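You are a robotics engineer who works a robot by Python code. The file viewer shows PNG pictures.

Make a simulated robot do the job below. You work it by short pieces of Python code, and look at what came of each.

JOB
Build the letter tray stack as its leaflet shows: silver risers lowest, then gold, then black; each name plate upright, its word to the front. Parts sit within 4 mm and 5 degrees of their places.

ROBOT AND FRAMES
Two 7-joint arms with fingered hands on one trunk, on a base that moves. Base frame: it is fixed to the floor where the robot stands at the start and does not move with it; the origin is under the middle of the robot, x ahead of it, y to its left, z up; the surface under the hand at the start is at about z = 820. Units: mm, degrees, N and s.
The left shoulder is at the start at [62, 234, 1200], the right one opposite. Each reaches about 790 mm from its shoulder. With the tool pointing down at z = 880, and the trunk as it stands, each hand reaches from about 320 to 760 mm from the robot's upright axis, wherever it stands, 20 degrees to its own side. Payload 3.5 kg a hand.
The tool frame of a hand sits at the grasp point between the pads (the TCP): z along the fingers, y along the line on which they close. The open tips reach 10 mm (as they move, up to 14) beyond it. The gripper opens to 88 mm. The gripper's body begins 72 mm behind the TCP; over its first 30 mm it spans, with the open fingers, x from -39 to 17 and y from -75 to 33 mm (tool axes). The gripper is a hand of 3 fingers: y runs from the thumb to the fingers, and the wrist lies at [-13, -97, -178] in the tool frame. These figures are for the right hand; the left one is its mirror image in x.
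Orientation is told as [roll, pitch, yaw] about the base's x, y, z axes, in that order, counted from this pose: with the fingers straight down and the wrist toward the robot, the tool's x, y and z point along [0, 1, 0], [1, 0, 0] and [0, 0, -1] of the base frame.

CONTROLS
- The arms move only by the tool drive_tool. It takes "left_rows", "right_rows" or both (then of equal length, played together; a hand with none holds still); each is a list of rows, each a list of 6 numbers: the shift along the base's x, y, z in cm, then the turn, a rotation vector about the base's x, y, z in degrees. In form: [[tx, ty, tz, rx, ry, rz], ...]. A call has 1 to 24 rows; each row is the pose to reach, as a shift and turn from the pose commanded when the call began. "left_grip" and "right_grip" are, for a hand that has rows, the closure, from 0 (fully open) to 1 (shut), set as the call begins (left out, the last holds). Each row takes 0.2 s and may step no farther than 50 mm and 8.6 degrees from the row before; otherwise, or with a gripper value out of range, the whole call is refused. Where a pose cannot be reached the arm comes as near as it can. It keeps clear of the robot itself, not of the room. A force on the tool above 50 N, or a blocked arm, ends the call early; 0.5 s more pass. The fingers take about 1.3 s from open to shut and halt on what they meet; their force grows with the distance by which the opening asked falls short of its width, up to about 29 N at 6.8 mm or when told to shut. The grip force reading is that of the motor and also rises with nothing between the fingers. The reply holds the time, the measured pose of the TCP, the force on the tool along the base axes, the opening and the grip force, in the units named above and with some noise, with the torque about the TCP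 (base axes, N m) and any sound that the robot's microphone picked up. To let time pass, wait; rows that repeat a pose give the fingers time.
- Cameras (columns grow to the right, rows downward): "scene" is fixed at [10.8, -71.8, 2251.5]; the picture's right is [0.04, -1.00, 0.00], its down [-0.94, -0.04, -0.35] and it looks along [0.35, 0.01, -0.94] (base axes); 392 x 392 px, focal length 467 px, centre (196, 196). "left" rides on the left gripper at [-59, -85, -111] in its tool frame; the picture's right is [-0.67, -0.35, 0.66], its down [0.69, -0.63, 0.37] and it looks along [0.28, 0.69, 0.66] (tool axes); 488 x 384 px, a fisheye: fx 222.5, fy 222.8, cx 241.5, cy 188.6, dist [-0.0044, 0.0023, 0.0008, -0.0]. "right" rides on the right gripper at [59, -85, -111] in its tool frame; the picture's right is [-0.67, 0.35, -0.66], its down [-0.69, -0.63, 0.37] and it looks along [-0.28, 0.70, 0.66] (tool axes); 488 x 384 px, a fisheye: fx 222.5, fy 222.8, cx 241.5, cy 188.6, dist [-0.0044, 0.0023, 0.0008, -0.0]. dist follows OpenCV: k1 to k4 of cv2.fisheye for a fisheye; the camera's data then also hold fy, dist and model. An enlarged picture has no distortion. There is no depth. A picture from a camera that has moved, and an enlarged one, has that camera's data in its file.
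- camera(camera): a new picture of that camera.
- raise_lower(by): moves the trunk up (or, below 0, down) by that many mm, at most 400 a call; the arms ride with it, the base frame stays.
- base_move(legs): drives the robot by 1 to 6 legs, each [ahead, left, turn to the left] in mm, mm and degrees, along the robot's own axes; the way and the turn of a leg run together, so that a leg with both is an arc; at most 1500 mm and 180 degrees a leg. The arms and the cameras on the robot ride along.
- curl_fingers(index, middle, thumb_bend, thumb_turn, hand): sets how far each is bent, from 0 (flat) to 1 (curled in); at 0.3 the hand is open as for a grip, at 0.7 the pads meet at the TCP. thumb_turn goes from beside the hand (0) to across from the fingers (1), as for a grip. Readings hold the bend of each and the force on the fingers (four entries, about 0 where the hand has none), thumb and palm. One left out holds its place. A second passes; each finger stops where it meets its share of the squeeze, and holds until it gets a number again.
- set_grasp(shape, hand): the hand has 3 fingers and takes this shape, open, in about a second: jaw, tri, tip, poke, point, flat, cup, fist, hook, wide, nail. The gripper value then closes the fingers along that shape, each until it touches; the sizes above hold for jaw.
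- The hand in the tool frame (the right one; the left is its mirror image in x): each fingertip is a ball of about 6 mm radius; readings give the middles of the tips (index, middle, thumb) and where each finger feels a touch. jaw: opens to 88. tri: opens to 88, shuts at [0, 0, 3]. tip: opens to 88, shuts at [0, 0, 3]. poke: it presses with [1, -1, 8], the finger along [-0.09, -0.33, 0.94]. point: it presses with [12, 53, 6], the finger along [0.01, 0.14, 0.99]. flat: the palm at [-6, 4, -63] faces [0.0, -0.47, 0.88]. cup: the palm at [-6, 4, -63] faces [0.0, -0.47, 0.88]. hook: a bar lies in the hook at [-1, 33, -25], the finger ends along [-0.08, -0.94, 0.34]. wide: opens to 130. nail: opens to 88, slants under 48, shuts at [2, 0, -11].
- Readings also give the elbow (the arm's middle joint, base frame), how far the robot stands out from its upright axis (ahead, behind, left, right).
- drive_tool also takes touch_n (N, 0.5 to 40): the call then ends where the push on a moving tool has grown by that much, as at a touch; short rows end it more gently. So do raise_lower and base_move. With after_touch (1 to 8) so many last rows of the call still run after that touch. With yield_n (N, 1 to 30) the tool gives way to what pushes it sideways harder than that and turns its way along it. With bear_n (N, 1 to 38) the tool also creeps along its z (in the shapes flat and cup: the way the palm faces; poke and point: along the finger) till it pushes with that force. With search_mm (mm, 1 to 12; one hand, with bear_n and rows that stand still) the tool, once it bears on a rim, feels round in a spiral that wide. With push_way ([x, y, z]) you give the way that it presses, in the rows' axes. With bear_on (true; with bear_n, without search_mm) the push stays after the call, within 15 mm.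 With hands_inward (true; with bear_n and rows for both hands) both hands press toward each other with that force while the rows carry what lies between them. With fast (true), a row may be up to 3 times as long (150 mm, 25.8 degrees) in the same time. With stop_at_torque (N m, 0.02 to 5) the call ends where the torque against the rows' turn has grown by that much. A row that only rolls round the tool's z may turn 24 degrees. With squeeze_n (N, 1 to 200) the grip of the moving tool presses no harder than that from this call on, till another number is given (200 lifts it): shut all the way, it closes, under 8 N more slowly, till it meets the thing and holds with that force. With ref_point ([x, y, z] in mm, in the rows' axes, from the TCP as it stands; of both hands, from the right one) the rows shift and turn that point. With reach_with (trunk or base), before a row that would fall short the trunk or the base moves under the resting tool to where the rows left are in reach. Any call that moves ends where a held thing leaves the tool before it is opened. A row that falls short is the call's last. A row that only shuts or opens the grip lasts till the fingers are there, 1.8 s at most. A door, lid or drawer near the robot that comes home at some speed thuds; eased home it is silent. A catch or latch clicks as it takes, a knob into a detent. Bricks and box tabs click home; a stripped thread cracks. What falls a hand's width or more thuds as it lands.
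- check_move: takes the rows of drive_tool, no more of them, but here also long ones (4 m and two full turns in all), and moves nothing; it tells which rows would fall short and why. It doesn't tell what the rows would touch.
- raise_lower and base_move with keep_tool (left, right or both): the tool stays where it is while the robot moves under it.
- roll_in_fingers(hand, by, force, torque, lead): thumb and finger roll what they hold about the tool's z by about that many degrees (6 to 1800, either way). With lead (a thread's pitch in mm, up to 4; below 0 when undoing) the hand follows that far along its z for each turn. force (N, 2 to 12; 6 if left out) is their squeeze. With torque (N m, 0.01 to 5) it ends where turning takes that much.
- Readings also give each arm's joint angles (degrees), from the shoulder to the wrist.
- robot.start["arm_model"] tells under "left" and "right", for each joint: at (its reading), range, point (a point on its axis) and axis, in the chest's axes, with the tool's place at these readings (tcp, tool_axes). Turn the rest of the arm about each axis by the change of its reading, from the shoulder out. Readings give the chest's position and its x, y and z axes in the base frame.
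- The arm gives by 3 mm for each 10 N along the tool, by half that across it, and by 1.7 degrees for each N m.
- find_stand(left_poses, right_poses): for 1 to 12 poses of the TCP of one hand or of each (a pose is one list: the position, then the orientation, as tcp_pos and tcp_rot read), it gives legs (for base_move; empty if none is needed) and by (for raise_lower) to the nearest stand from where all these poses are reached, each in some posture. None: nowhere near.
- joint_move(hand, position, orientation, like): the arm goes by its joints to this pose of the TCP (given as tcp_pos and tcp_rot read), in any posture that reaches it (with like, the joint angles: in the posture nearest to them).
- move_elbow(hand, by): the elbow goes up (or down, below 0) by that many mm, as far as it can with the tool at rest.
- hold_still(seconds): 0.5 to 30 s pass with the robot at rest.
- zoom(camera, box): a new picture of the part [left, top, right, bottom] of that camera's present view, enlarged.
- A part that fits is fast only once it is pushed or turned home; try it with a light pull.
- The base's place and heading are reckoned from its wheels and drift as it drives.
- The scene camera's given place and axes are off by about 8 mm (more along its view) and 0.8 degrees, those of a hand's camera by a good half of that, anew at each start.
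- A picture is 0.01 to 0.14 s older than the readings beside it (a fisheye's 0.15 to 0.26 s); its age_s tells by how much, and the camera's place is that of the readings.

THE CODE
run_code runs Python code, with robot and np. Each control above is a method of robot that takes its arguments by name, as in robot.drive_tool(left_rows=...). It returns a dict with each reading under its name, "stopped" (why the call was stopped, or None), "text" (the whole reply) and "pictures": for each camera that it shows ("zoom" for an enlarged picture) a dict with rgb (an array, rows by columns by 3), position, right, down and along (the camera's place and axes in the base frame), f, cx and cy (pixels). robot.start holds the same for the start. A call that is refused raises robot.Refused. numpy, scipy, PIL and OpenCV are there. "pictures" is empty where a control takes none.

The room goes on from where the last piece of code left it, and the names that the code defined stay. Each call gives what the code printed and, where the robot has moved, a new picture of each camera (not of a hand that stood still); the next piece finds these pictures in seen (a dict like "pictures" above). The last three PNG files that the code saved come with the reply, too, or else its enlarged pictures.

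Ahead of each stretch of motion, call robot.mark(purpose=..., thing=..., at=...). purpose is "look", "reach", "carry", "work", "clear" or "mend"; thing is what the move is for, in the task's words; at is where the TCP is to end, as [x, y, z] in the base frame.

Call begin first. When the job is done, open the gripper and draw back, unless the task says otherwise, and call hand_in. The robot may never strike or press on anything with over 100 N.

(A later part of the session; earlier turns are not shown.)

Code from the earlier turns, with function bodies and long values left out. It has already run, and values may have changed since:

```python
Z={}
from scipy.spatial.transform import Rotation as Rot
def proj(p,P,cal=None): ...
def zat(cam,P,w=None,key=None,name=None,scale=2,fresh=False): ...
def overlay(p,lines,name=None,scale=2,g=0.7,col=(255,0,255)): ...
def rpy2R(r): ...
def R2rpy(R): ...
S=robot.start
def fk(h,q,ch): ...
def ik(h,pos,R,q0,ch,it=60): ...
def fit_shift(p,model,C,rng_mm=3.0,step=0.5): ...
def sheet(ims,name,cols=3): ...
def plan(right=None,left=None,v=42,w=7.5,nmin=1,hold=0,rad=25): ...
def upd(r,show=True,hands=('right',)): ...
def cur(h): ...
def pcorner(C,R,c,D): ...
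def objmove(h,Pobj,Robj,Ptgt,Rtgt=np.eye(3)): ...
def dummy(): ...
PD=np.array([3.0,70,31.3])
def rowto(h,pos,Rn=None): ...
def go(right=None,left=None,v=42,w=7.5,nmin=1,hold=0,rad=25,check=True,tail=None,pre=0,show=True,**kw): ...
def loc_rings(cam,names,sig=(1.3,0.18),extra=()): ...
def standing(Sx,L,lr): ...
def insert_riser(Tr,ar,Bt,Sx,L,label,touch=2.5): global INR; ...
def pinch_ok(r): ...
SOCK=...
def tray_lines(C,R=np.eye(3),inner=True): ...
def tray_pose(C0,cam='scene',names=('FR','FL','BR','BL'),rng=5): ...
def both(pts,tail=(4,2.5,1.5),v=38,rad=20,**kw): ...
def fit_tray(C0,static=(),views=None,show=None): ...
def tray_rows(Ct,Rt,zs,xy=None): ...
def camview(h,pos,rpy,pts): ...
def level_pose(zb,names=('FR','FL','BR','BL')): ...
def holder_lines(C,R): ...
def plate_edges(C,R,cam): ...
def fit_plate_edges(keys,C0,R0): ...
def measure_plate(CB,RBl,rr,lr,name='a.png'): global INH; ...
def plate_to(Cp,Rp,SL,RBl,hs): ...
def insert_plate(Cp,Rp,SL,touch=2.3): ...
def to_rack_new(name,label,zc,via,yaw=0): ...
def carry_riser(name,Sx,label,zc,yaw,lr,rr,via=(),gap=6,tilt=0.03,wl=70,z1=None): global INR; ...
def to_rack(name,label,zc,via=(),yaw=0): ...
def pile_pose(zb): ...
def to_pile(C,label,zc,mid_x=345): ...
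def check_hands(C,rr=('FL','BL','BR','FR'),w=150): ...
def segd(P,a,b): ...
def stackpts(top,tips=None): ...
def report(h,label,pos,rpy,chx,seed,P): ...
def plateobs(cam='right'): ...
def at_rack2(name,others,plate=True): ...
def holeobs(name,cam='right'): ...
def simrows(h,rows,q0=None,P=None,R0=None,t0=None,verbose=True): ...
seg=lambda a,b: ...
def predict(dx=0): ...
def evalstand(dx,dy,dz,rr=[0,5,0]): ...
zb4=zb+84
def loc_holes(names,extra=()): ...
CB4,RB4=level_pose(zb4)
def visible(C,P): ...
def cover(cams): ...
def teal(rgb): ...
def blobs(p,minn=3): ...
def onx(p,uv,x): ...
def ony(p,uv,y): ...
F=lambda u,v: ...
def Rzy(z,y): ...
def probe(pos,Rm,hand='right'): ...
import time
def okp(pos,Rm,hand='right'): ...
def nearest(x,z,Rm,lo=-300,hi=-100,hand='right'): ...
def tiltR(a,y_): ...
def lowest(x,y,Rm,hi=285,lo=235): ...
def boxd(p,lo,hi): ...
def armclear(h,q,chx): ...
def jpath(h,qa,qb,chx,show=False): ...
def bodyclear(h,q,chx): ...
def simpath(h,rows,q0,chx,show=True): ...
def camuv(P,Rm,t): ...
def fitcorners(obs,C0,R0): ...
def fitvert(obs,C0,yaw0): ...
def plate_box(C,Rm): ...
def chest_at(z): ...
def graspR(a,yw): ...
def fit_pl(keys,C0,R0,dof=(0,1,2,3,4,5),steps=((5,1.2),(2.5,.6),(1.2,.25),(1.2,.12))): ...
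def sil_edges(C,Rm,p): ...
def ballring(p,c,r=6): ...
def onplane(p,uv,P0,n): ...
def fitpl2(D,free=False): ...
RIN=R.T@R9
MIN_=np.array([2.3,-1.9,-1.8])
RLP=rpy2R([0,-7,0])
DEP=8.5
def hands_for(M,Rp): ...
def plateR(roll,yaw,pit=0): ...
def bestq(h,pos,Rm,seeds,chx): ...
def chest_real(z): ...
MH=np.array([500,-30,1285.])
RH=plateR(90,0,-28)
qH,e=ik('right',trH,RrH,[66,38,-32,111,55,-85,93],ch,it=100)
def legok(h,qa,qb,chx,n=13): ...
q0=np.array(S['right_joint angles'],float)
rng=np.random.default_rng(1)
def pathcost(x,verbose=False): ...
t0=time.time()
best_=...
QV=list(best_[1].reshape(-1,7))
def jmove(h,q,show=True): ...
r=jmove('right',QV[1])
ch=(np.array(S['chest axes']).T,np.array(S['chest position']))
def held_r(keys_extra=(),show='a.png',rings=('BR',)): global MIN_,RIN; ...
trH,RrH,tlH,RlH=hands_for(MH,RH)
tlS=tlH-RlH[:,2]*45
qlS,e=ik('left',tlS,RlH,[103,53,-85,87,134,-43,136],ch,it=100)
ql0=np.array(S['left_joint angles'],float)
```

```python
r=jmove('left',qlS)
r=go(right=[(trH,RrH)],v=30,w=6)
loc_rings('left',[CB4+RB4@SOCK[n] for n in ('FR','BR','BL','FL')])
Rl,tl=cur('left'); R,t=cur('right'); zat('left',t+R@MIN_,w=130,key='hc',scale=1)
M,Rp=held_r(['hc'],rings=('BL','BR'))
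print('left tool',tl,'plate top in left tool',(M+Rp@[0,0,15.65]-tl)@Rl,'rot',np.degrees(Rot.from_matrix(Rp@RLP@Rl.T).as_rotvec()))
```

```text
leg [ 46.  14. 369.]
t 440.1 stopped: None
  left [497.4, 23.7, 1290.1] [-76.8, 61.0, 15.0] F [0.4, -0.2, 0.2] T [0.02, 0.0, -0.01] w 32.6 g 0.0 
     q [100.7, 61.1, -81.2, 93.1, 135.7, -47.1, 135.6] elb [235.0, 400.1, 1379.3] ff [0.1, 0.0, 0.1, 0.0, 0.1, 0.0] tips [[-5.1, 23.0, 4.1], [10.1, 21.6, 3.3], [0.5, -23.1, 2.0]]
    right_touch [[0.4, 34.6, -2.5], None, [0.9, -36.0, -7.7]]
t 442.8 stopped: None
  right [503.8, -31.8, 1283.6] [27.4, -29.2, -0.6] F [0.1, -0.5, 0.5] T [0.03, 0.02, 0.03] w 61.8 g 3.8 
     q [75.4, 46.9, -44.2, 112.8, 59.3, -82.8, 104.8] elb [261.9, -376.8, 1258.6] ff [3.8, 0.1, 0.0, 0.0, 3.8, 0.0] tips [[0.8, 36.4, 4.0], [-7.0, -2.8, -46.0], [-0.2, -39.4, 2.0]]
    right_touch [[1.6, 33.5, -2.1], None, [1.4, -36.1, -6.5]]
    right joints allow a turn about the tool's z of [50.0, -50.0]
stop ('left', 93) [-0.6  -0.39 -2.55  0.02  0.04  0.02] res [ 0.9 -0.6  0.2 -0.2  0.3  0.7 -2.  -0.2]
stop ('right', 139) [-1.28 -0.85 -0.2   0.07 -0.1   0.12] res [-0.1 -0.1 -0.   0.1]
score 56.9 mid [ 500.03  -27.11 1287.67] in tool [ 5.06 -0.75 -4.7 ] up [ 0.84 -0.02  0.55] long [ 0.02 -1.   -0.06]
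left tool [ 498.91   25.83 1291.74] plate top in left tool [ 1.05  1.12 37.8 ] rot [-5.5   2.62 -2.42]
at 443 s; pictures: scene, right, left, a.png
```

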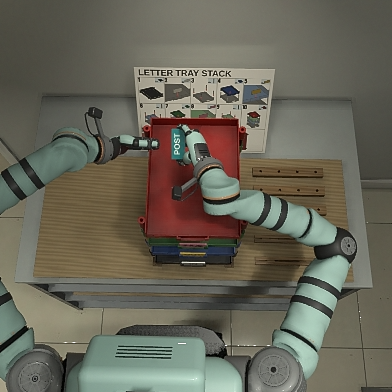

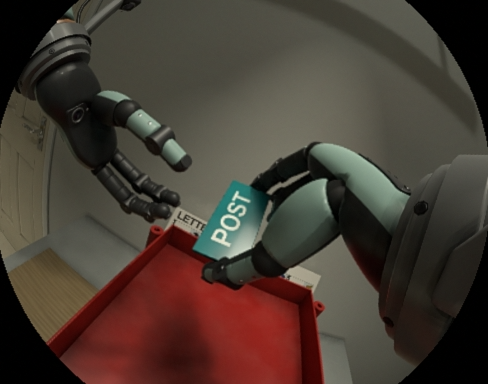

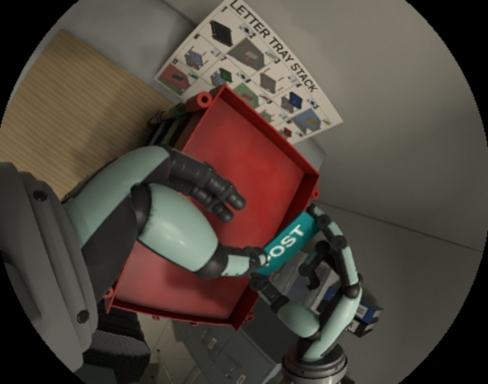

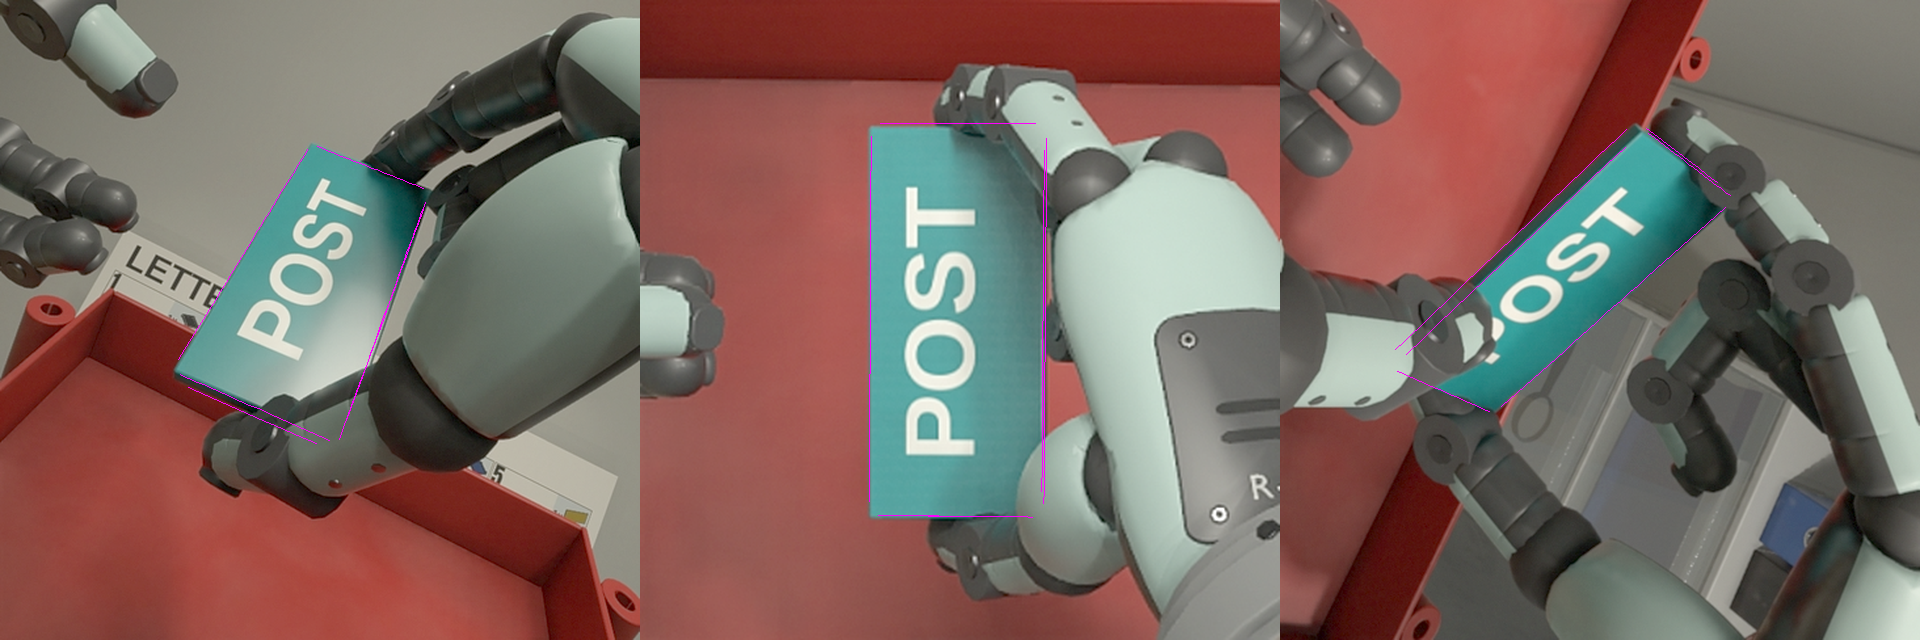

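```python
Rl_t=Rp@RLP; tl_t=M+Rp@[0,0,15.65-DEP]-Rl_t@[1,-0.5,2.5]
robot.mark(purpose='mend',thing='teal POST name plate',at=tl_t.tolist())
full=np.array(rowto('left',tl_t,Rl_t))
rw=[list(full*[f,f,f,min(1,1.6*f),min(1,1.6*f),min(1,1.6*f)]) for f in (0.1,0.3,0.55,0.76,0.9,0.975,1)]
c=robot.check_move(left_rows=rw)['text']; print(c); assert 'every row is in reach' in c
r=upd(robot.drive_tool(left_rows=rw,left_grip=0.7),hands=('left',))
loc_rings('left',[CB4+RB4@SOCK[n] for n in ('FR','BR','BL','FL')])
Rl,tl=cur('left'); zat('left',M,w=150,key='hc',scale=1)
M,Rp=held_r(['hc'],rings=('BL','BR'))
print('left tool',tl,'plate top in left tool',(M+Rp@[0,0,15.65]-tl)@Rl,'want',(Rl_t.T@(Rp@[0,0,DEP])+[1,-0.5,2.5]),'rot',np.degrees(Rot.from_matrix(Rp@RLP@Rl.T).as_rotvec()))
```

```text
every row is in reach
left fingertips at the last pose, as now bent (base frame): [[515.0, -23.0, 1267.0], [501.0, -22.0, 1261.0], [491.0, -21.0, 1306.0]]
t 444.4 stopped: None
  left [502.9, -17.3, 1285.3] [-88.3, 64.7, 2.5] F [-0.7, 0.2, 0.2] T [0.02, 0.0, 0.02] w 24.9 g 0.1 
     q [97.7, 54.6, -78.4, 89.0, 138.1, -44.1, 133.4] elb [255.6, 374.7, 1361.5] ff [0.1, 0.0, 0.0, 0.0, 0.0, 0.0] tips [[-4.8, 19.3, 2.6], [9.6, 18.7, 3.6], [0.4, -19.9, 2.6]]
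    right_touch [[2.2, 33.6, -1.3], None, [1.6, -35.9, -7.2]]
    left joints allow a turn about the tool's z of [30.0, -40.0]
  rejected left  1.8 1.5
stop ('left', 94) [ 0.22  0.88 -3.09 -0.08  0.14  0.14] res [-0.1 -0.   0.3  0.2 -0.1 -0.1]
  rejected right  5.5 3.2
stop ('right', 140) [-0.42 -0.14  0.25  0.03 -0.05  0.02] res [-0. -0.]
score 49.3 mid [ 499.34  -28.41 1288.06] in tool [ 5.9  -1.36 -5.73] up [ 0.83 -0.02  0.56] long [ 0.02 -1.   -0.07]
left tool [ 501.45  -15.5  1287.66] plate top in left tool [ 1.84  0.63 -2.64] want [ 1.04  0.66 -5.92] rot [-0.58  0.31 -0.35]
at 444 s; pictures: scene, left, a.png
```

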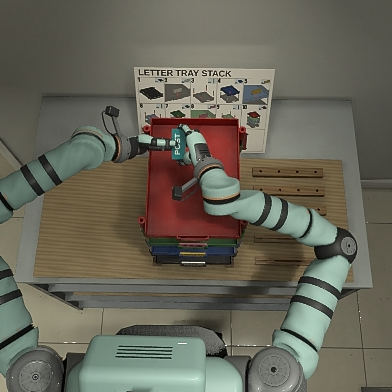

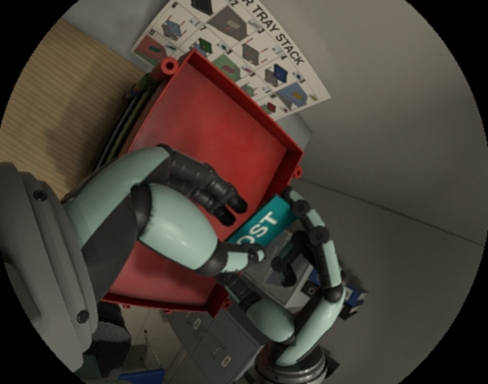

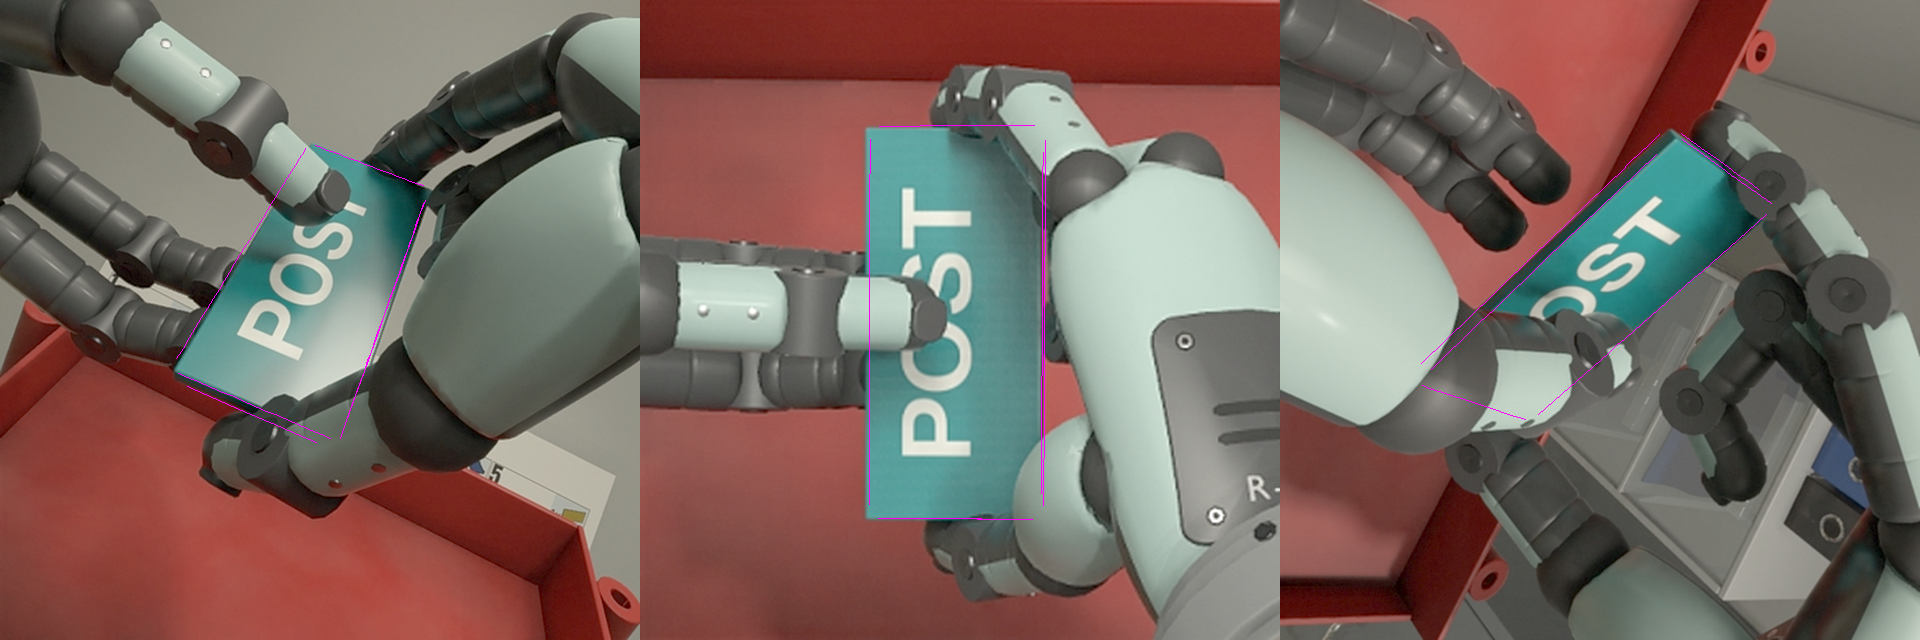

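```python
Rl,tl=cur('left'); d=Rl@np.array([0.3,0.2,2.3])/10
r=upd(robot.drive_tool(left_rows=[list(d)+[0,0,0]]*2,left_grip=0.78),False)
r=upd(robot.drive_tool(left_rows=[[0.]*6]*8,left_grip=1.0,squeeze_n=9),hands=('left','right'))
loc_rings('left',[CB4+RB4@SOCK[n] for n in ('FR','BR','BL')])
Rl,tl=cur('left'); zat('left',M,w=150,key='hc',scale=1)
M,Rp=held_r(['hc'],rings=('BL','BR'))
print('left tool',tl,'plate top in left tool',(M+Rp@[0,0,15.65]-tl)@Rl,'rot',np.degrees(Rot.from_matrix(Rp@RLP@Rl.T).as_rotvec()))
```

```text
t 448.0 stopped: None
  left [501.9, -22.2, 1284.0] [-88.1, 64.7, 2.6] F [1.4, -0.8, 0.6] T [-0.02, 0.0, -0.03] w 0.1 g 9.0 
     q [97.8, 54.1, -78.6, 88.9, 137.8, -43.8, 133.7] elb [253.3, 373.0, 1362.5] ff [7.3, 2.2, 0.1, 0.0, 9.0, 0.1] tips [[-6.1, -0.8, 2.7], [9.1, 1.2, 2.2], [0.4, -10.9, 1.8]]
  right [503.7, -32.1, 1283.7] [27.4, -29.2, -0.6] F [-0.1, 1.6, 0.0] T [-0.02, -0.03, 0.0] w 62.1 g 4.3 
     q [75.4, 46.9, -44.2, 112.9, 59.3, -82.8, 104.8] elb [261.9, -376.8, 1258.6] ff [3.8, 0.0, 0.0, 0.0, 3.7, 0.0] tips [[0.8, 36.4, 4.0], [-7.0, -2.8, -46.0], [-0.2, -39.4, 2.0]]
    left_mean force [0.01, -0.11, 0.03]
    left_touch [[-5.1, -4.7, 1.7], [8.9, -3.8, 1.9], [0.2, -6.4, 2.3]]
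    right_mean force [-0.06, 0.14, 0.16]
    right_touch [[2.3, 33.8, -3.2], None, [0.7, -35.8, -7.7]]
    left joints allow a turn about the tool's z of [30.0, -40.0]
stop ('left', 95) [-0.19 -0.78 -2.41 -0.   -0.04  0.08] res [-0.2  0.2  0.1 -0.2  0.  -0. ]
stop ('right', 141) [-0.7  -0.85 -0.78  0.04 -0.04  0.12] res [-0.1 -0.1  0.   0.1]
score 53.8 mid [ 499.17  -27.77 1289.42] in tool [ 5.85 -0.56 -5.68] up [ 0.88 -0.02  0.47] long [ 0.01 -1.   -0.05]
left tool [ 501.85  -20.24 1286.31] plate top in left tool [ 1.15 -3.55 -8.19] rot [ 4.55 -1.01  2.19]
at 448 s; pictures: scene, left, a.png
```

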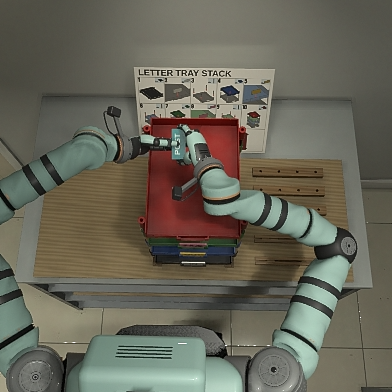

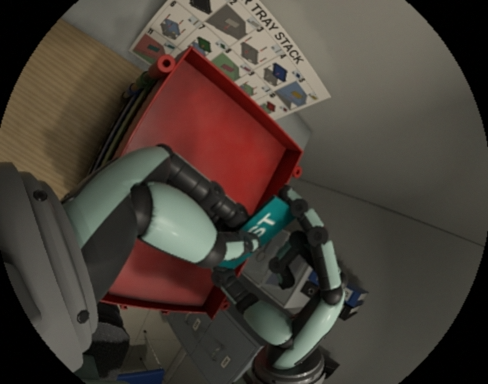

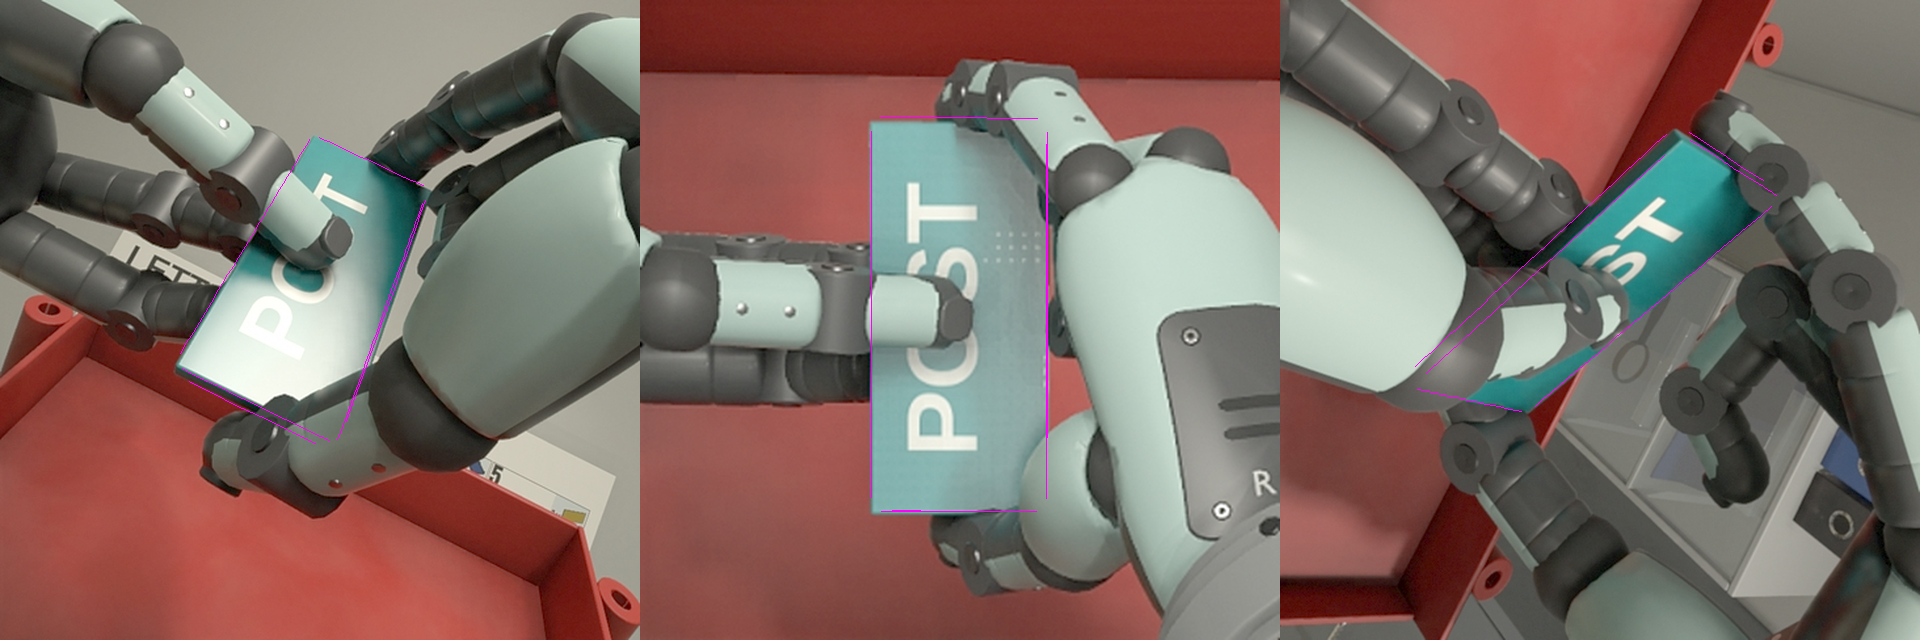

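```python
SL=CB4+RB4@[-159.6,0.05,22.3]
for pos,rpy in (([470,-310,1270],[0,-25,62]),([450,-310,1250],[0,-20,70]),([430,-300,1230],[0,-15,70]),([420,-300,1220],[0,-10,60])):
    Rm=rpy2R(rpy); q,e=ik('right',np.array(pos,float),Rm,[70,60,-30,100,120,-100,30],ch,it=100); print(pos,rpy,camuv(SL+[0,0,15],Rm,np.array(pos,float)),[camuv(CB4+SOCK[n],Rm,np.array(pos,float))[0].tolist() for n in SOCK],np.round(q),round(e),armclear('right',q,ch))
R,t=cur('right')
wr=[(t+[-12,-40,32],None,15),([470,-200,1300],[12,-22,30],50),([430,-305,1235],[0,-15,68])]
rows=plan(wr,None,34,7)['right_rows']; print(len(rows),robot.check_move(right_rows=rows)['text'][:100]); simpath('right',rows,S['right_joint angles'],ch); dummy()
```

```text
[470, -310, 1270] [0, -25, 62] (array([78., 88.]), 369) [[69.0, 142.0], [114.0, 76.0], [223.0, 223.0], [200.0, 140.0]] [ 52.  65.  -7.  81. 142. -97.  -9.] 0 {'table': 317, 'cab': 341, 'stack': 127}
[450, -310, 1250] [0, -20, 70] (array([123.,  85.]), 373) [[114.0, 133.0], [157.0, 77.0], [257.0, 227.0], [238.0, 145.0]] [  53.   67.  -10.   80.  149. -105.  -11.] 0 {'table': 323, 'cab': 339, 'stack': 105}
[430, -300, 1230] [0, -15, 70] (array([146.,  76.]), 352) [[140.0, 129.0], [179.0, 67.0], [283.0, 224.0], [261.0, 138.0]] [  49.   69.  -11.   88.  147. -103.   -9.] 0 {'table': 323, 'cab': 324, 'stack': 79}
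[420, -300, 1220] [0, -10, 60] (array([136.,  56.]), 329) [[139.0, 120.0], [169.0, 40.0], [288.0, 197.0], [259.0, 106.0]] [ 46.  73. -11.  97. 138. -96.   1.] 0 {'table': 335, 'cab': 303, 'stack': 70}
13 every row is in reach
right fingertips at the last pose, as now bent (base frame): [[440.0, -273.0, 
[ 497.  -42. 1289.] [ 76.  49. -43. 114.  62. -83. 104.] 0.0 {'table': 341, 'cab': 469, 'stack': 77} 136
[ 489.  -67. 1307.] [ 76.  54. -40. 116.  67. -82. 101.] 0.0 {'table': 353, 'cab': 445, 'stack': 95} 130
[ 484.  -97. 1308.] [ 73.  60. -37. 116.  74. -75.  89.] 0.0 {'table': 358, 'cab': 411, 'stack': 96} 135
[ 479. -127. 1304.] [ 70.  66. -35. 114.  83. -69.  74.] 0.0 {'table': 363, 'cab': 382, 'stack': 94} 149
[ 474. -156. 1301.] [ 68.  70. -32. 111.  94. -66.  59.] 0.0 {'table': 367, 'cab': 358, 'stack': 93} 166
[ 469. -183. 1295.] [ 65.  73. -29. 108. 105. -66.  44.] 0.0 {'table': 369, 'cab': 341, 'stack': 89} 167
[ 462. -207. 1287.] [ 61.  74. -26. 105. 114. -68.  31.] 0.0 {'table': 367, 'cab': 329, 'stack': 90} 173
[ 456. -228. 1277.] [ 58.  75. -23. 102. 123. -71.  19.] 0.0 {'table': 362, 'cab': 320, 'stack': 87} 183
[ 449. -247. 1266.] [ 55.  75. -20. 100. 130. -76.   9.] 0.0 {'table': 357, 'cab': 314, 'stack': 84} 196
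[ 442. -266. 1255.] [ 52.  75. -18.  97. 137. -81.   1.] 0.0 {'table': 353, 'cab': 310, 'stack': 86} 211
[ 435. -284. 1243.] [ 50.  75. -17.  93. 143. -87.  -7.] 0.0 {'table': 350, 'cab': 307, 'stack': 84} 228
[ 430. -297. 1235.] [ 50.  75. -17.  91. 146. -92. -11.] 0.0 {'table': 348, 'cab': 306, 'stack': 82} 242
[ 427. -304. 1231.] [ 49.  75. -17.  90. 148. -94. -13.] 0.0 {'table': 347, 'cab': 305, 'stack': 82} 248
at 448 s; pictures: scene, _.png
```

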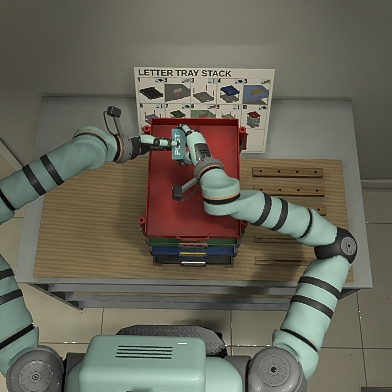

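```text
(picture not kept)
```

```python
robot.mark(purpose='clear',thing='teal POST name plate',at=[430,-305,1235])
r=go(right=wr,pre=3,right_grip=0.0,v=34,w=7)
print(S['left_finger forces'],S['left_fingertips'],S.get('left_touch'))
loc_rings('left',[CB4+RB4@SOCK[n] for n in ('FR','BR','BL')]); loc_rings('right',[CB4+RB4@SOCK[n] for n in SOCK])
Rl,tl=cur('left'); zat('left',M,w=150,key='hc',scale=1); zat('scene',M,w=50,key='hb',scale=1); zat('right',M,w=70,key='ha',scale=1)
keys=['hc','hb','ha']; C,Rp,sc=fit_pl(keys,M+Rp@[0,0,15.65],Rp,steps=((6,1.2),(2.5,.6),(1.2,.25),(1.2,.12)))
INL=((C-tl)@Rl,Rl.T@Rp); print(sc,INL[0],np.degrees(Rot.from_matrix(Rp.T@Rl@rpy2R([0,0,0]).T).as_rotvec()))
sheet([overlay(Z[k],sil_edges(C,Rp,Z[k]),None,640/Z[k]['rgb'].shape[0],0.6) for k in keys],'a.png')
```

```text
t 457.2 stopped: None
  right [426.2, -304.9, 1235.2] [0.3, -15.2, 67.9] F [-0.1, 0.2, 0.0] T [-0.01, 0.04, -0.03] w 80.9 g 0.1 
     q [49.4, 75.7, -17.4, 90.7, 148.5, -93.6, -13.1] elb [135.9, -505.5, 1256.6] ff [0.1, 0.0, 0.0, 0.0, 0.0, 0.0] tips [[1.1, 47.5, 2.2], [-6.4, -3.1, -39.5], [-0.1, -50.8, 0.7]]
    left_touch [[-5.8, -4.0, 2.3], [8.9, -3.6, 2.6], [0.0, -6.8, 2.5]]
    right joints allow a turn about the tool's z of [140.0, -20.0]
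[5.8, 3.5, 0.1, 0.0, 9.2, 0.0] [[-5.6, -0.1, 2.7], [8.3, 0.5, 3.9], [0.4, -10.9, 1.8]] [[-5.8, -4.0, 2.3], [8.9, -3.6, 2.6], [0.0, -6.8, 2.5]]
stop ('left', 96) [ 0.33 -0.84 -2.64  0.02  0.07  0.1 ] res [-0.4  0.3  0.3 -0.4  0.1  0.1]
  rejected right  2.6 2.3
  rejected right  8.5 5.0
stop ('right', 142) [-0.19 -0.67 -0.11  0.07 -0.08 -0.04] res [ 0.1 -0.  -0.1  0. ]
0.06793856335611373 [ 1.13 -2.87 -8.07] [ 0.57 -2.81 -0.44]
at 465 s; pictures: scene, right, a.png
```

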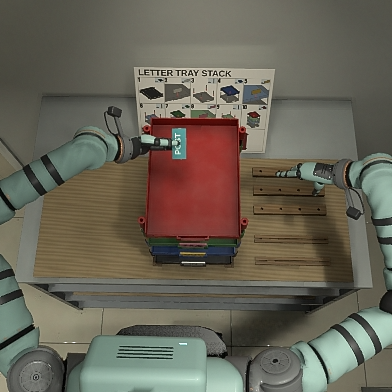

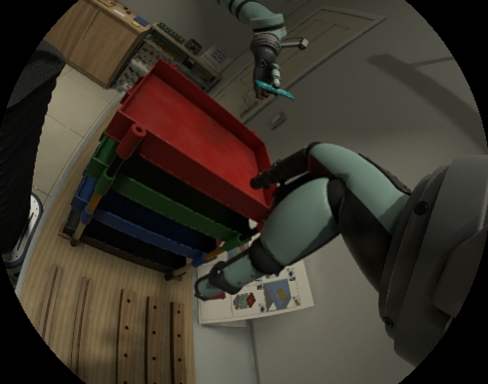

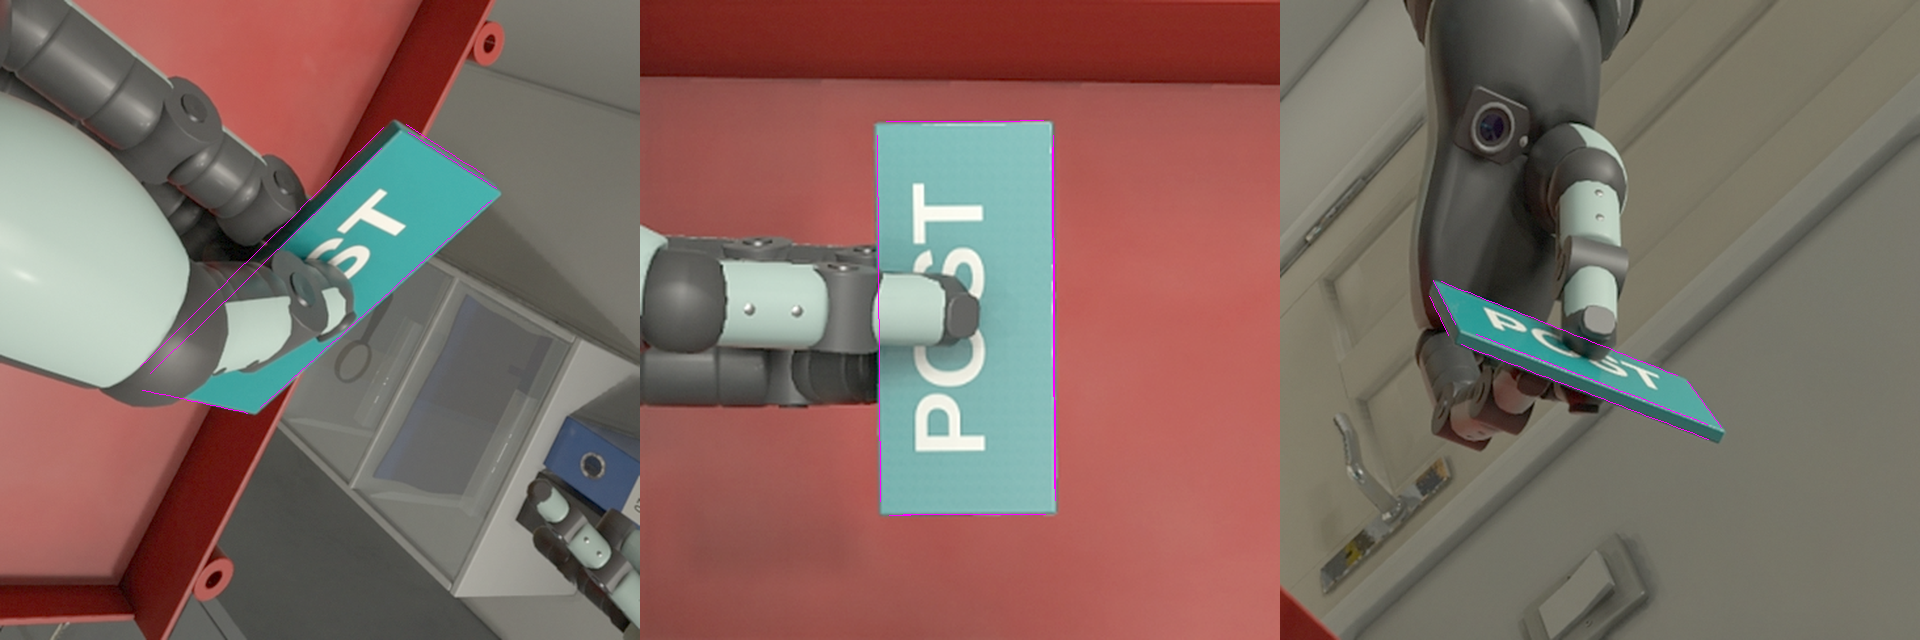

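```python
ch=(np.array(S['chest axes']).T,np.array(S['chest position']))
CB4,RB4=level_pose(zb4); SL=CB4+RB4@[-159.6,0.05,22.3]
Rl,tl=cur('left'); Cp=tl+Rl@INL[0]; Rp=Rl@INL[1]; B=pcorner(Cp,Rp,(0,0,1),PD)
tp,Rn=objmove('left',B,Rp,SL+[0,0,9],RB4); print(tp,R2rpy(Rn))
dv=Rot.from_matrix(Rn@Rl.T).as_rotvec(); print(np.degrees(np.linalg.norm(dv)))
Rm=Rot.from_rotvec(dv*0.85).as_matrix()@Rl
wl=[([390,-52,1250],Rm,40),(tp+[0,0,30],Rn,14),(tp+[0,0,12],Rn)]
rows=plan(None,wl,34,7)
for d in (6,4,2):
    x=list(rows['left_rows'][-1]); x[2]-=d/10; rows['left_rows'].append(x)
print(len(rows['left_rows']),robot.check_move(**rows)['text']); simpath('left',rows['left_rows'],S['left_joint angles'],ch); dummy()
```

```text
level ['FR', 'FL', 'BR', 'BL'] [-1.75  0.01] yaw 0.06 res [[0.0, 0.1], [-0.0, 0.0], [0.0, -0.1], [-0.1, 0.0]]
[ 319.9   -63.68 1190.07] [ 0.58 -2.81 -0.39]
108.39175592974135
21 every row is in reach
left fingertips at the last pose, as now bent (base frame): [[319.0, -69.0, 1186.0], [319.0, -55.0, 1187.0], [308.0, -64.0, 1186.0]]
[ 495.  -22. 1285.] [ 99.  54. -79.  89. 137. -46. 133.] 0.0 {'table': 361, 'cab': 933, 'stack': 46} 241
[ 487.  -24. 1283.] [101.  53. -80.  89. 136. -49. 132.] 0.0 {'table': 361, 'cab': 923, 'stack': 46} 237
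[ 479.  -26. 1280.] [103.  53. -81.  89. 135. -53. 131.] 0.0 {'table': 361, 'cab': 914, 'stack': 46} 231
[ 471.  -28. 1277.] [105.  52. -82.  90. 133. -56. 130.] 0.0 {'table': 362, 'cab': 904, 'stack': 47} 225
[ 463.  -31. 1275.] [107.  52. -83.  91. 132. -59. 129.] 0.0 {'table': 363, 'cab': 895, 'stack': 48} 218
[ 454.  -33. 1272.] [110.  51. -84.  91. 130. -62. 128.] 0.0 {'table': 364, 'cab': 887, 'stack': 49} 209
[ 446.  -35. 1269.] [112.  50. -85.  92. 128. -65. 128.] 0.0 {'table': 365, 'cab': 878, 'stack': 50} 200
[ 438.  -37. 1267.] [114.  49. -86.  93. 127. -67. 127.] 0.0 {'table': 366, 'cab': 870, 'stack': 51} 189
[ 430.  -40. 1264.] [116.  47. -87.  94. 125. -70. 127.] 0.0 {'table': 368, 'cab': 863, 'stack': 53} 177
[ 422.  -42. 1261.] [118.  46. -88.  95. 123. -72. 126.] 0.0 {'table': 369, 'cab': 851, 'stack': 54} 164
[ 413.  -44. 1258.] [121.  45. -89.  97. 122. -75. 126.] 0.0 {'table': 371, 'cab': 831, 'stack': 56} 150
[ 403.  -47. 1255.] [123.  43. -90.  99. 120. -77. 126.] 0.0 {'table': 371, 'cab': 810, 'stack': 56} 134
[ 392.  -49. 1251.] [125.  41. -91. 101. 118. -79. 126.] 0.0 {'table': 370, 'cab': 790, 'stack': 55} 116
[ 379.  -52. 1246.] [127.  39. -92. 103. 117. -81. 127.] 0.0 {'table': 366, 'cab': 770, 'stack': 51} 96
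[ 362.  -55. 1239.] [130.  37. -93. 106. 115. -83. 129.] 0.0 {'table': 359, 'cab': 749, 'stack': 44} 70
[ 335.  -60. 1227.] [134.  34. -94. 111. 114. -85. 133.] 0.0 {'table': 347, 'cab': 725, 'stack': 32} 34
[ 318.  -63. 1214.] [135.  31. -95. 114. 113. -86. 136.] 0.0 {'table': 333, 'cab': 712, 'stack': 18} 12
[ 318.  -63. 1202.] [135.  31. -96. 115. 111. -86. 137.] 0.0 {'table': 322, 'cab': 711, 'stack': 7} 12
[ 318.  -63. 1196.] [134.  30. -96. 115. 110. -85. 138.] 0.0 {'table': 316, 'cab': 711, 'stack': 1} 12
[ 318.  -63. 1192.] [134.  30. -96. 115. 110. -85. 139.] 0.0 {'table': 312, 'cab': 711, 'stack': -2} 12
[ 318.  -63. 1190.] [134.  30. -97. 115. 109. -85. 139.] 0.0 {'table': 310, 'cab': 711, 'stack': -4} 12
at 471 s; pictures: scene, _.png
```

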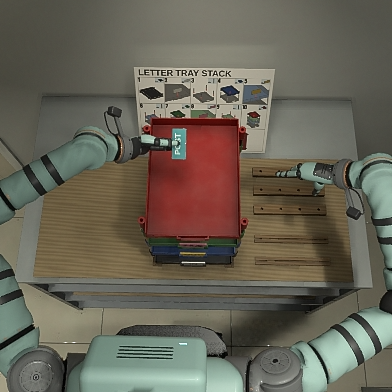

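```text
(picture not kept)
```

```python
_pe=plate_edges
def plate_edges(C,R,cam):
    if not LEFTH[0]: return _pe(C,R,cam)
    b=lambda x,y,z:C+R@np.array([x*PD[0]/2,-y*PD[1]/2,-z*PD[2]]); seg=lambda a,c,n=12:np.linspace(a,c,n)
    if cam=='left': return [seg(b(1,1,0),b(1,.25,0),16),seg(b(-1,1,0),b(-1,.25,0),16),seg(b(1,1,0),b(1,1,1),16),seg(b(-1,1,1),b(-1,-1,1),32),seg(b(-1,-1,1),b(-1,-1,.45),12)]
    if cam=='right': return [seg(b(-1,1,0),b(-1,.5,0),8),seg(b(1,1,0),b(1,.5,0),8),seg(b(-1,1,0),b(-1,1,1),12),seg(b(1,1,0),b(1,1,1),12),seg(b(1,1,1),b(1,.3,1),10)]
    return _pe(C,R,cam)
LEFTH=[True]
def measure_plate_l(name='a.png'):
    global INL
    loc_rings('right',[CB4+RB4@SOCK[n] for n in ('FR','FL','BL')]); loc_rings('left',[CB4+RB4@SOCK[n] for n in ('FR','FL','BR')])
    R,t=cur('left'); C0=t+R@INL[0]; R0=R@INL[1]
    zat('left',t-[0,0,20],w=125,key='pa'); zat('scene',C0-[0,0,15],w=48,key='pb'); zat('right',C0-[0,0,20],w=50,key='pc')
    for k in ['pa','pb']:
        q=Z[k]; Cn,x=fit_shift(q,lambda C:holder_lines(C-SL+CB4,RB4),SL,1.5); d=proj(q,Cn)-proj(q,SL); q['cx']+=d[0]; q['cy']+=d[1]; print('holder debias',k,x)
    res=[fit_plate_edges(['pa','pb','pc'],C0,Rot.from_rotvec(np.radians(rv)).as_matrix()@R0) for rv in [(0,0,0),(0,3,2),(0,-3,-2)]]
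    res.sort(key=lambda x:-x[2])
    for Cp,Rp,sc in res: print('  ',round(sc*1000,1),'foot-slot',pcorner(Cp,Rp,(0,0,1),PD)-SL,'rot',np.degrees(Rot.from_matrix(RB4.T@Rp).as_rotvec()))
    Cp,Rp,_=res[0]; INL=((Cp-t)@R,R.T@Rp); print('tool',t,R2rpy(R),'in tool',INL[0])
    sheet([overlay(Z[k],plate_edges(Cp,Rp,Z[k]['cam'])+holder_lines(CB4,RB4),None,620/Z[k]['rgb'].shape[0],0.65) for k in ['pa','pb','pc']],name)
    return Cp,Rp
robot.mark(purpose='carry',thing='teal POST name plate',at=(tp-[0,0,25]).tolist())
r=upd(robot.drive_tool(**rows),hands=('left',))
assert r['left_finger forces'][4]>3
Cp,Rp=measure_plate_l()
```

```text
t 476.3 stopped: None
  left [317.4, -65.9, 1189.4] [0.9, -2.5, -0.2] F [0.0, -1.0, 0.0] T [0.0, 0.01, -0.02] w 0.1 g 8.8 
     q [133.5, 29.6, -96.4, 115.2, 109.7, -85.7, 139.4] elb [220.6, 205.8, 1490.2] ff [6.9, 3.5, 0.0, 0.0, 10.2, 0.0] tips [[-4.2, 0.4, 3.2], [9.1, -0.2, 2.4], [0.4, -10.9, 1.8]]
    left_touch [[-5.1, -3.7, 3.1], [9.9, -4.0, 1.5], [0.3, -6.1, 2.1]]
    left joints allow a turn about the tool's z of [150.0, -50.0]
  rejected right  4.7 4.8
  rejected right  8.5 5.3
stop ('right', 143) [-0.31 -0.48 -0.3   0.04 -0.03  0.01] res [-0. -0.]
stop ('left', 97) [-0.02  0.65 -1.59 -0.08 -0.05 -0.02] res [ 0.1 -0.  -0.   0.1 -0.1  0. ]
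holder debias pa [-0.42  0.06]
holder debias pb [-0.66 -0.31]
   63.7 foot-slot [-2.65  0.44  8.96] rot [ 1.46 -1.21 -3.87]
   63.7 foot-slot [-2.66  0.44  8.98] rot [ 1.48 -1.21 -3.86]
   63.7 foot-slot [-2.65  0.44  8.99] rot [ 1.51 -1.22 -3.86]
tool [ 317.04  -65.2  1189.46] [ 0.87 -2.55 -0.24] in tool [ 2.37 -3.35 -8.6 ]
at 484 s; pictures: scene, left, a.png
```

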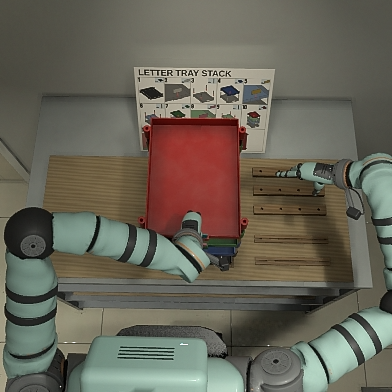

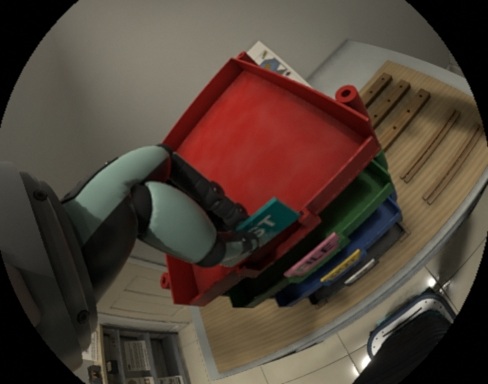

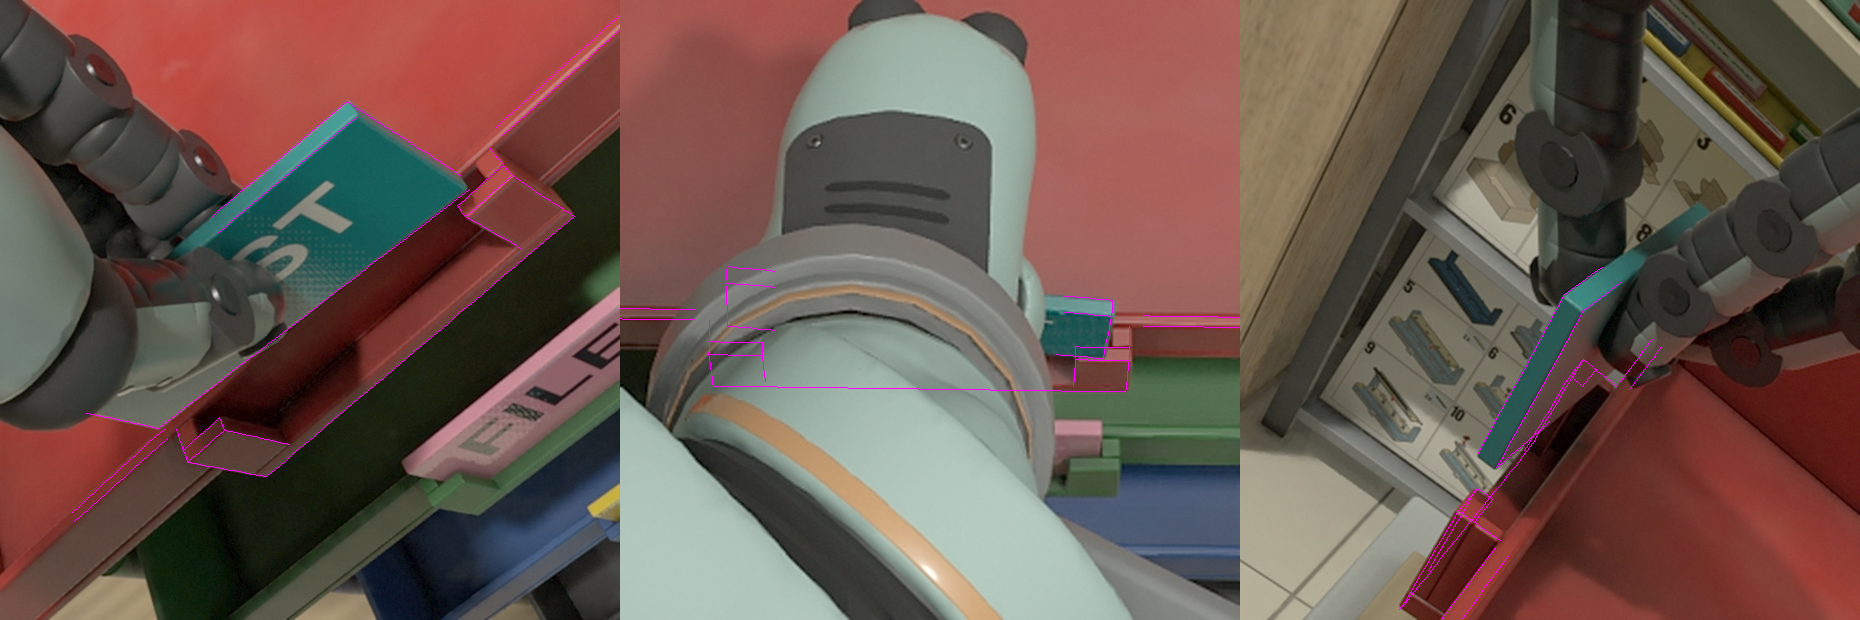

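```python
import inspect
print(PD, SL, Cp)
print(np.round(Rp,3))
print(np.round(RB4,3))
print(cur('left'))
```

```text
[ 3.  70.  31.3] [ 316.65  -62.61 1157.7 ] [ 313.32  -62.95 1197.94]
[[ 1.    0.07 -0.02]
 [-0.07  1.   -0.03]
 [ 0.02  0.03  1.  ]]
[[ 1. -0.  0.]
 [ 0.  1.  0.]
 [ 0.  0.  1.]]
(array([[ 0.  ,  1.  ,  0.04],
       [ 1.  , -0.  ,  0.01],
       [ 0.02,  0.04, -1.  ]]), array([ 317.04,  -65.2 , 1189.46]))
at 484 s; pictures: none, as the robot has not moved
```

```python
B=pcorner(Cp,Rp,(0,0,1),PD)
p3,R3=objmove('left',B,Rp,SL+[0,0,3],RB4)
print(B-SL,p3,R2rpy(R3))
robot.mark(purpose='carry',thing='POST name plate',at=np.round(p3,1).tolist())
r0=np.array(rowto('left',*objmove('left',B,Rp,SL+[0,0,7],RB4)))
rw=[(0.3*r0).tolist(),(0.7*r0).tolist()]+[rowto('left',*objmove('left',B,Rp,SL+[0,0,h],RB4)) for h in (7,4.8,3.5,3)]
print(np.round(rw,2))
r=upd(robot.drive_tool(left_rows=rw),hands=('left',))
Cp,Rp=measure_plate_l()
```

```text
[-2.65  0.44  8.96] [ 320.34  -64.83 1183.5 ] [-0.55 -1.3   3.67]
[[ 0.1   0.01 -0.06 -0.44  0.36  1.16]
 [ 0.23  0.03 -0.14 -1.02  0.85  2.71]
 [ 0.33  0.04 -0.2  -1.46  1.21  3.87]
 [ 0.33  0.04 -0.42 -1.46  1.21  3.87]
 [ 0.33  0.04 -0.55 -1.46  1.21  3.87]
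 [ 0.33  0.04 -0.6  -1.46  1.21  3.87]]
t 485.7 stopped: None
  left [322.7, -63.2, 1181.8] [-0.4, -1.4, 3.3] F [-0.5, -0.3, 0.3] T [0.04, 0.02, -0.03] w 0.1 g 8.8 
     q [133.1, 29.2, -97.5, 114.2, 110.5, -85.2, 141.8] elb [223.9, 201.5, 1492.0] ff [6.0, 3.6, 0.0, 0.0, 9.8, 0.0] tips [[-4.9, -0.2, 3.1], [8.3, 0.9, 2.8], [0.4, -10.9, 1.8]]
    left_touch [[-4.8, -4.2, 2.9], [8.6, -2.9, 2.8], [0.4, -6.5, 2.4]]
    left joints allow a turn about the tool's z of [160.0, -50.0]
  rejected right  5.3 4.2
  rejected right  8.6 5.1
stop ('right', 144) [-0.27 -0.49 -0.28  0.04 -0.03  0.01] res [-0. -0.]
stop ('left', 98) [-0.61 -1.09 -2.01 -0.04 -0.08 -0.05] res [ 0.1 -0.1 -0.1 -0.  -0.1  0.1]
holder debias pa [-0.48  0.06]
holder debias pb [-0.63 -0.18]
   64.6 foot-slot [1.26 0.17 2.11] rot [-1.44  0.32  2.48]
   64.6 foot-slot [1.26 0.16 2.11] rot [-1.45  0.32  2.48]
   64.6 foot-slot [1.26 0.16 2.1 ] rot [-1.45  0.32  2.48]
tool [ 321.4   -63.34 1183.21] [-0.51 -1.33  3.38] in tool [ 1.81 -3.04 -7.97]
at 493 s; pictures: scene, left, a.png
```

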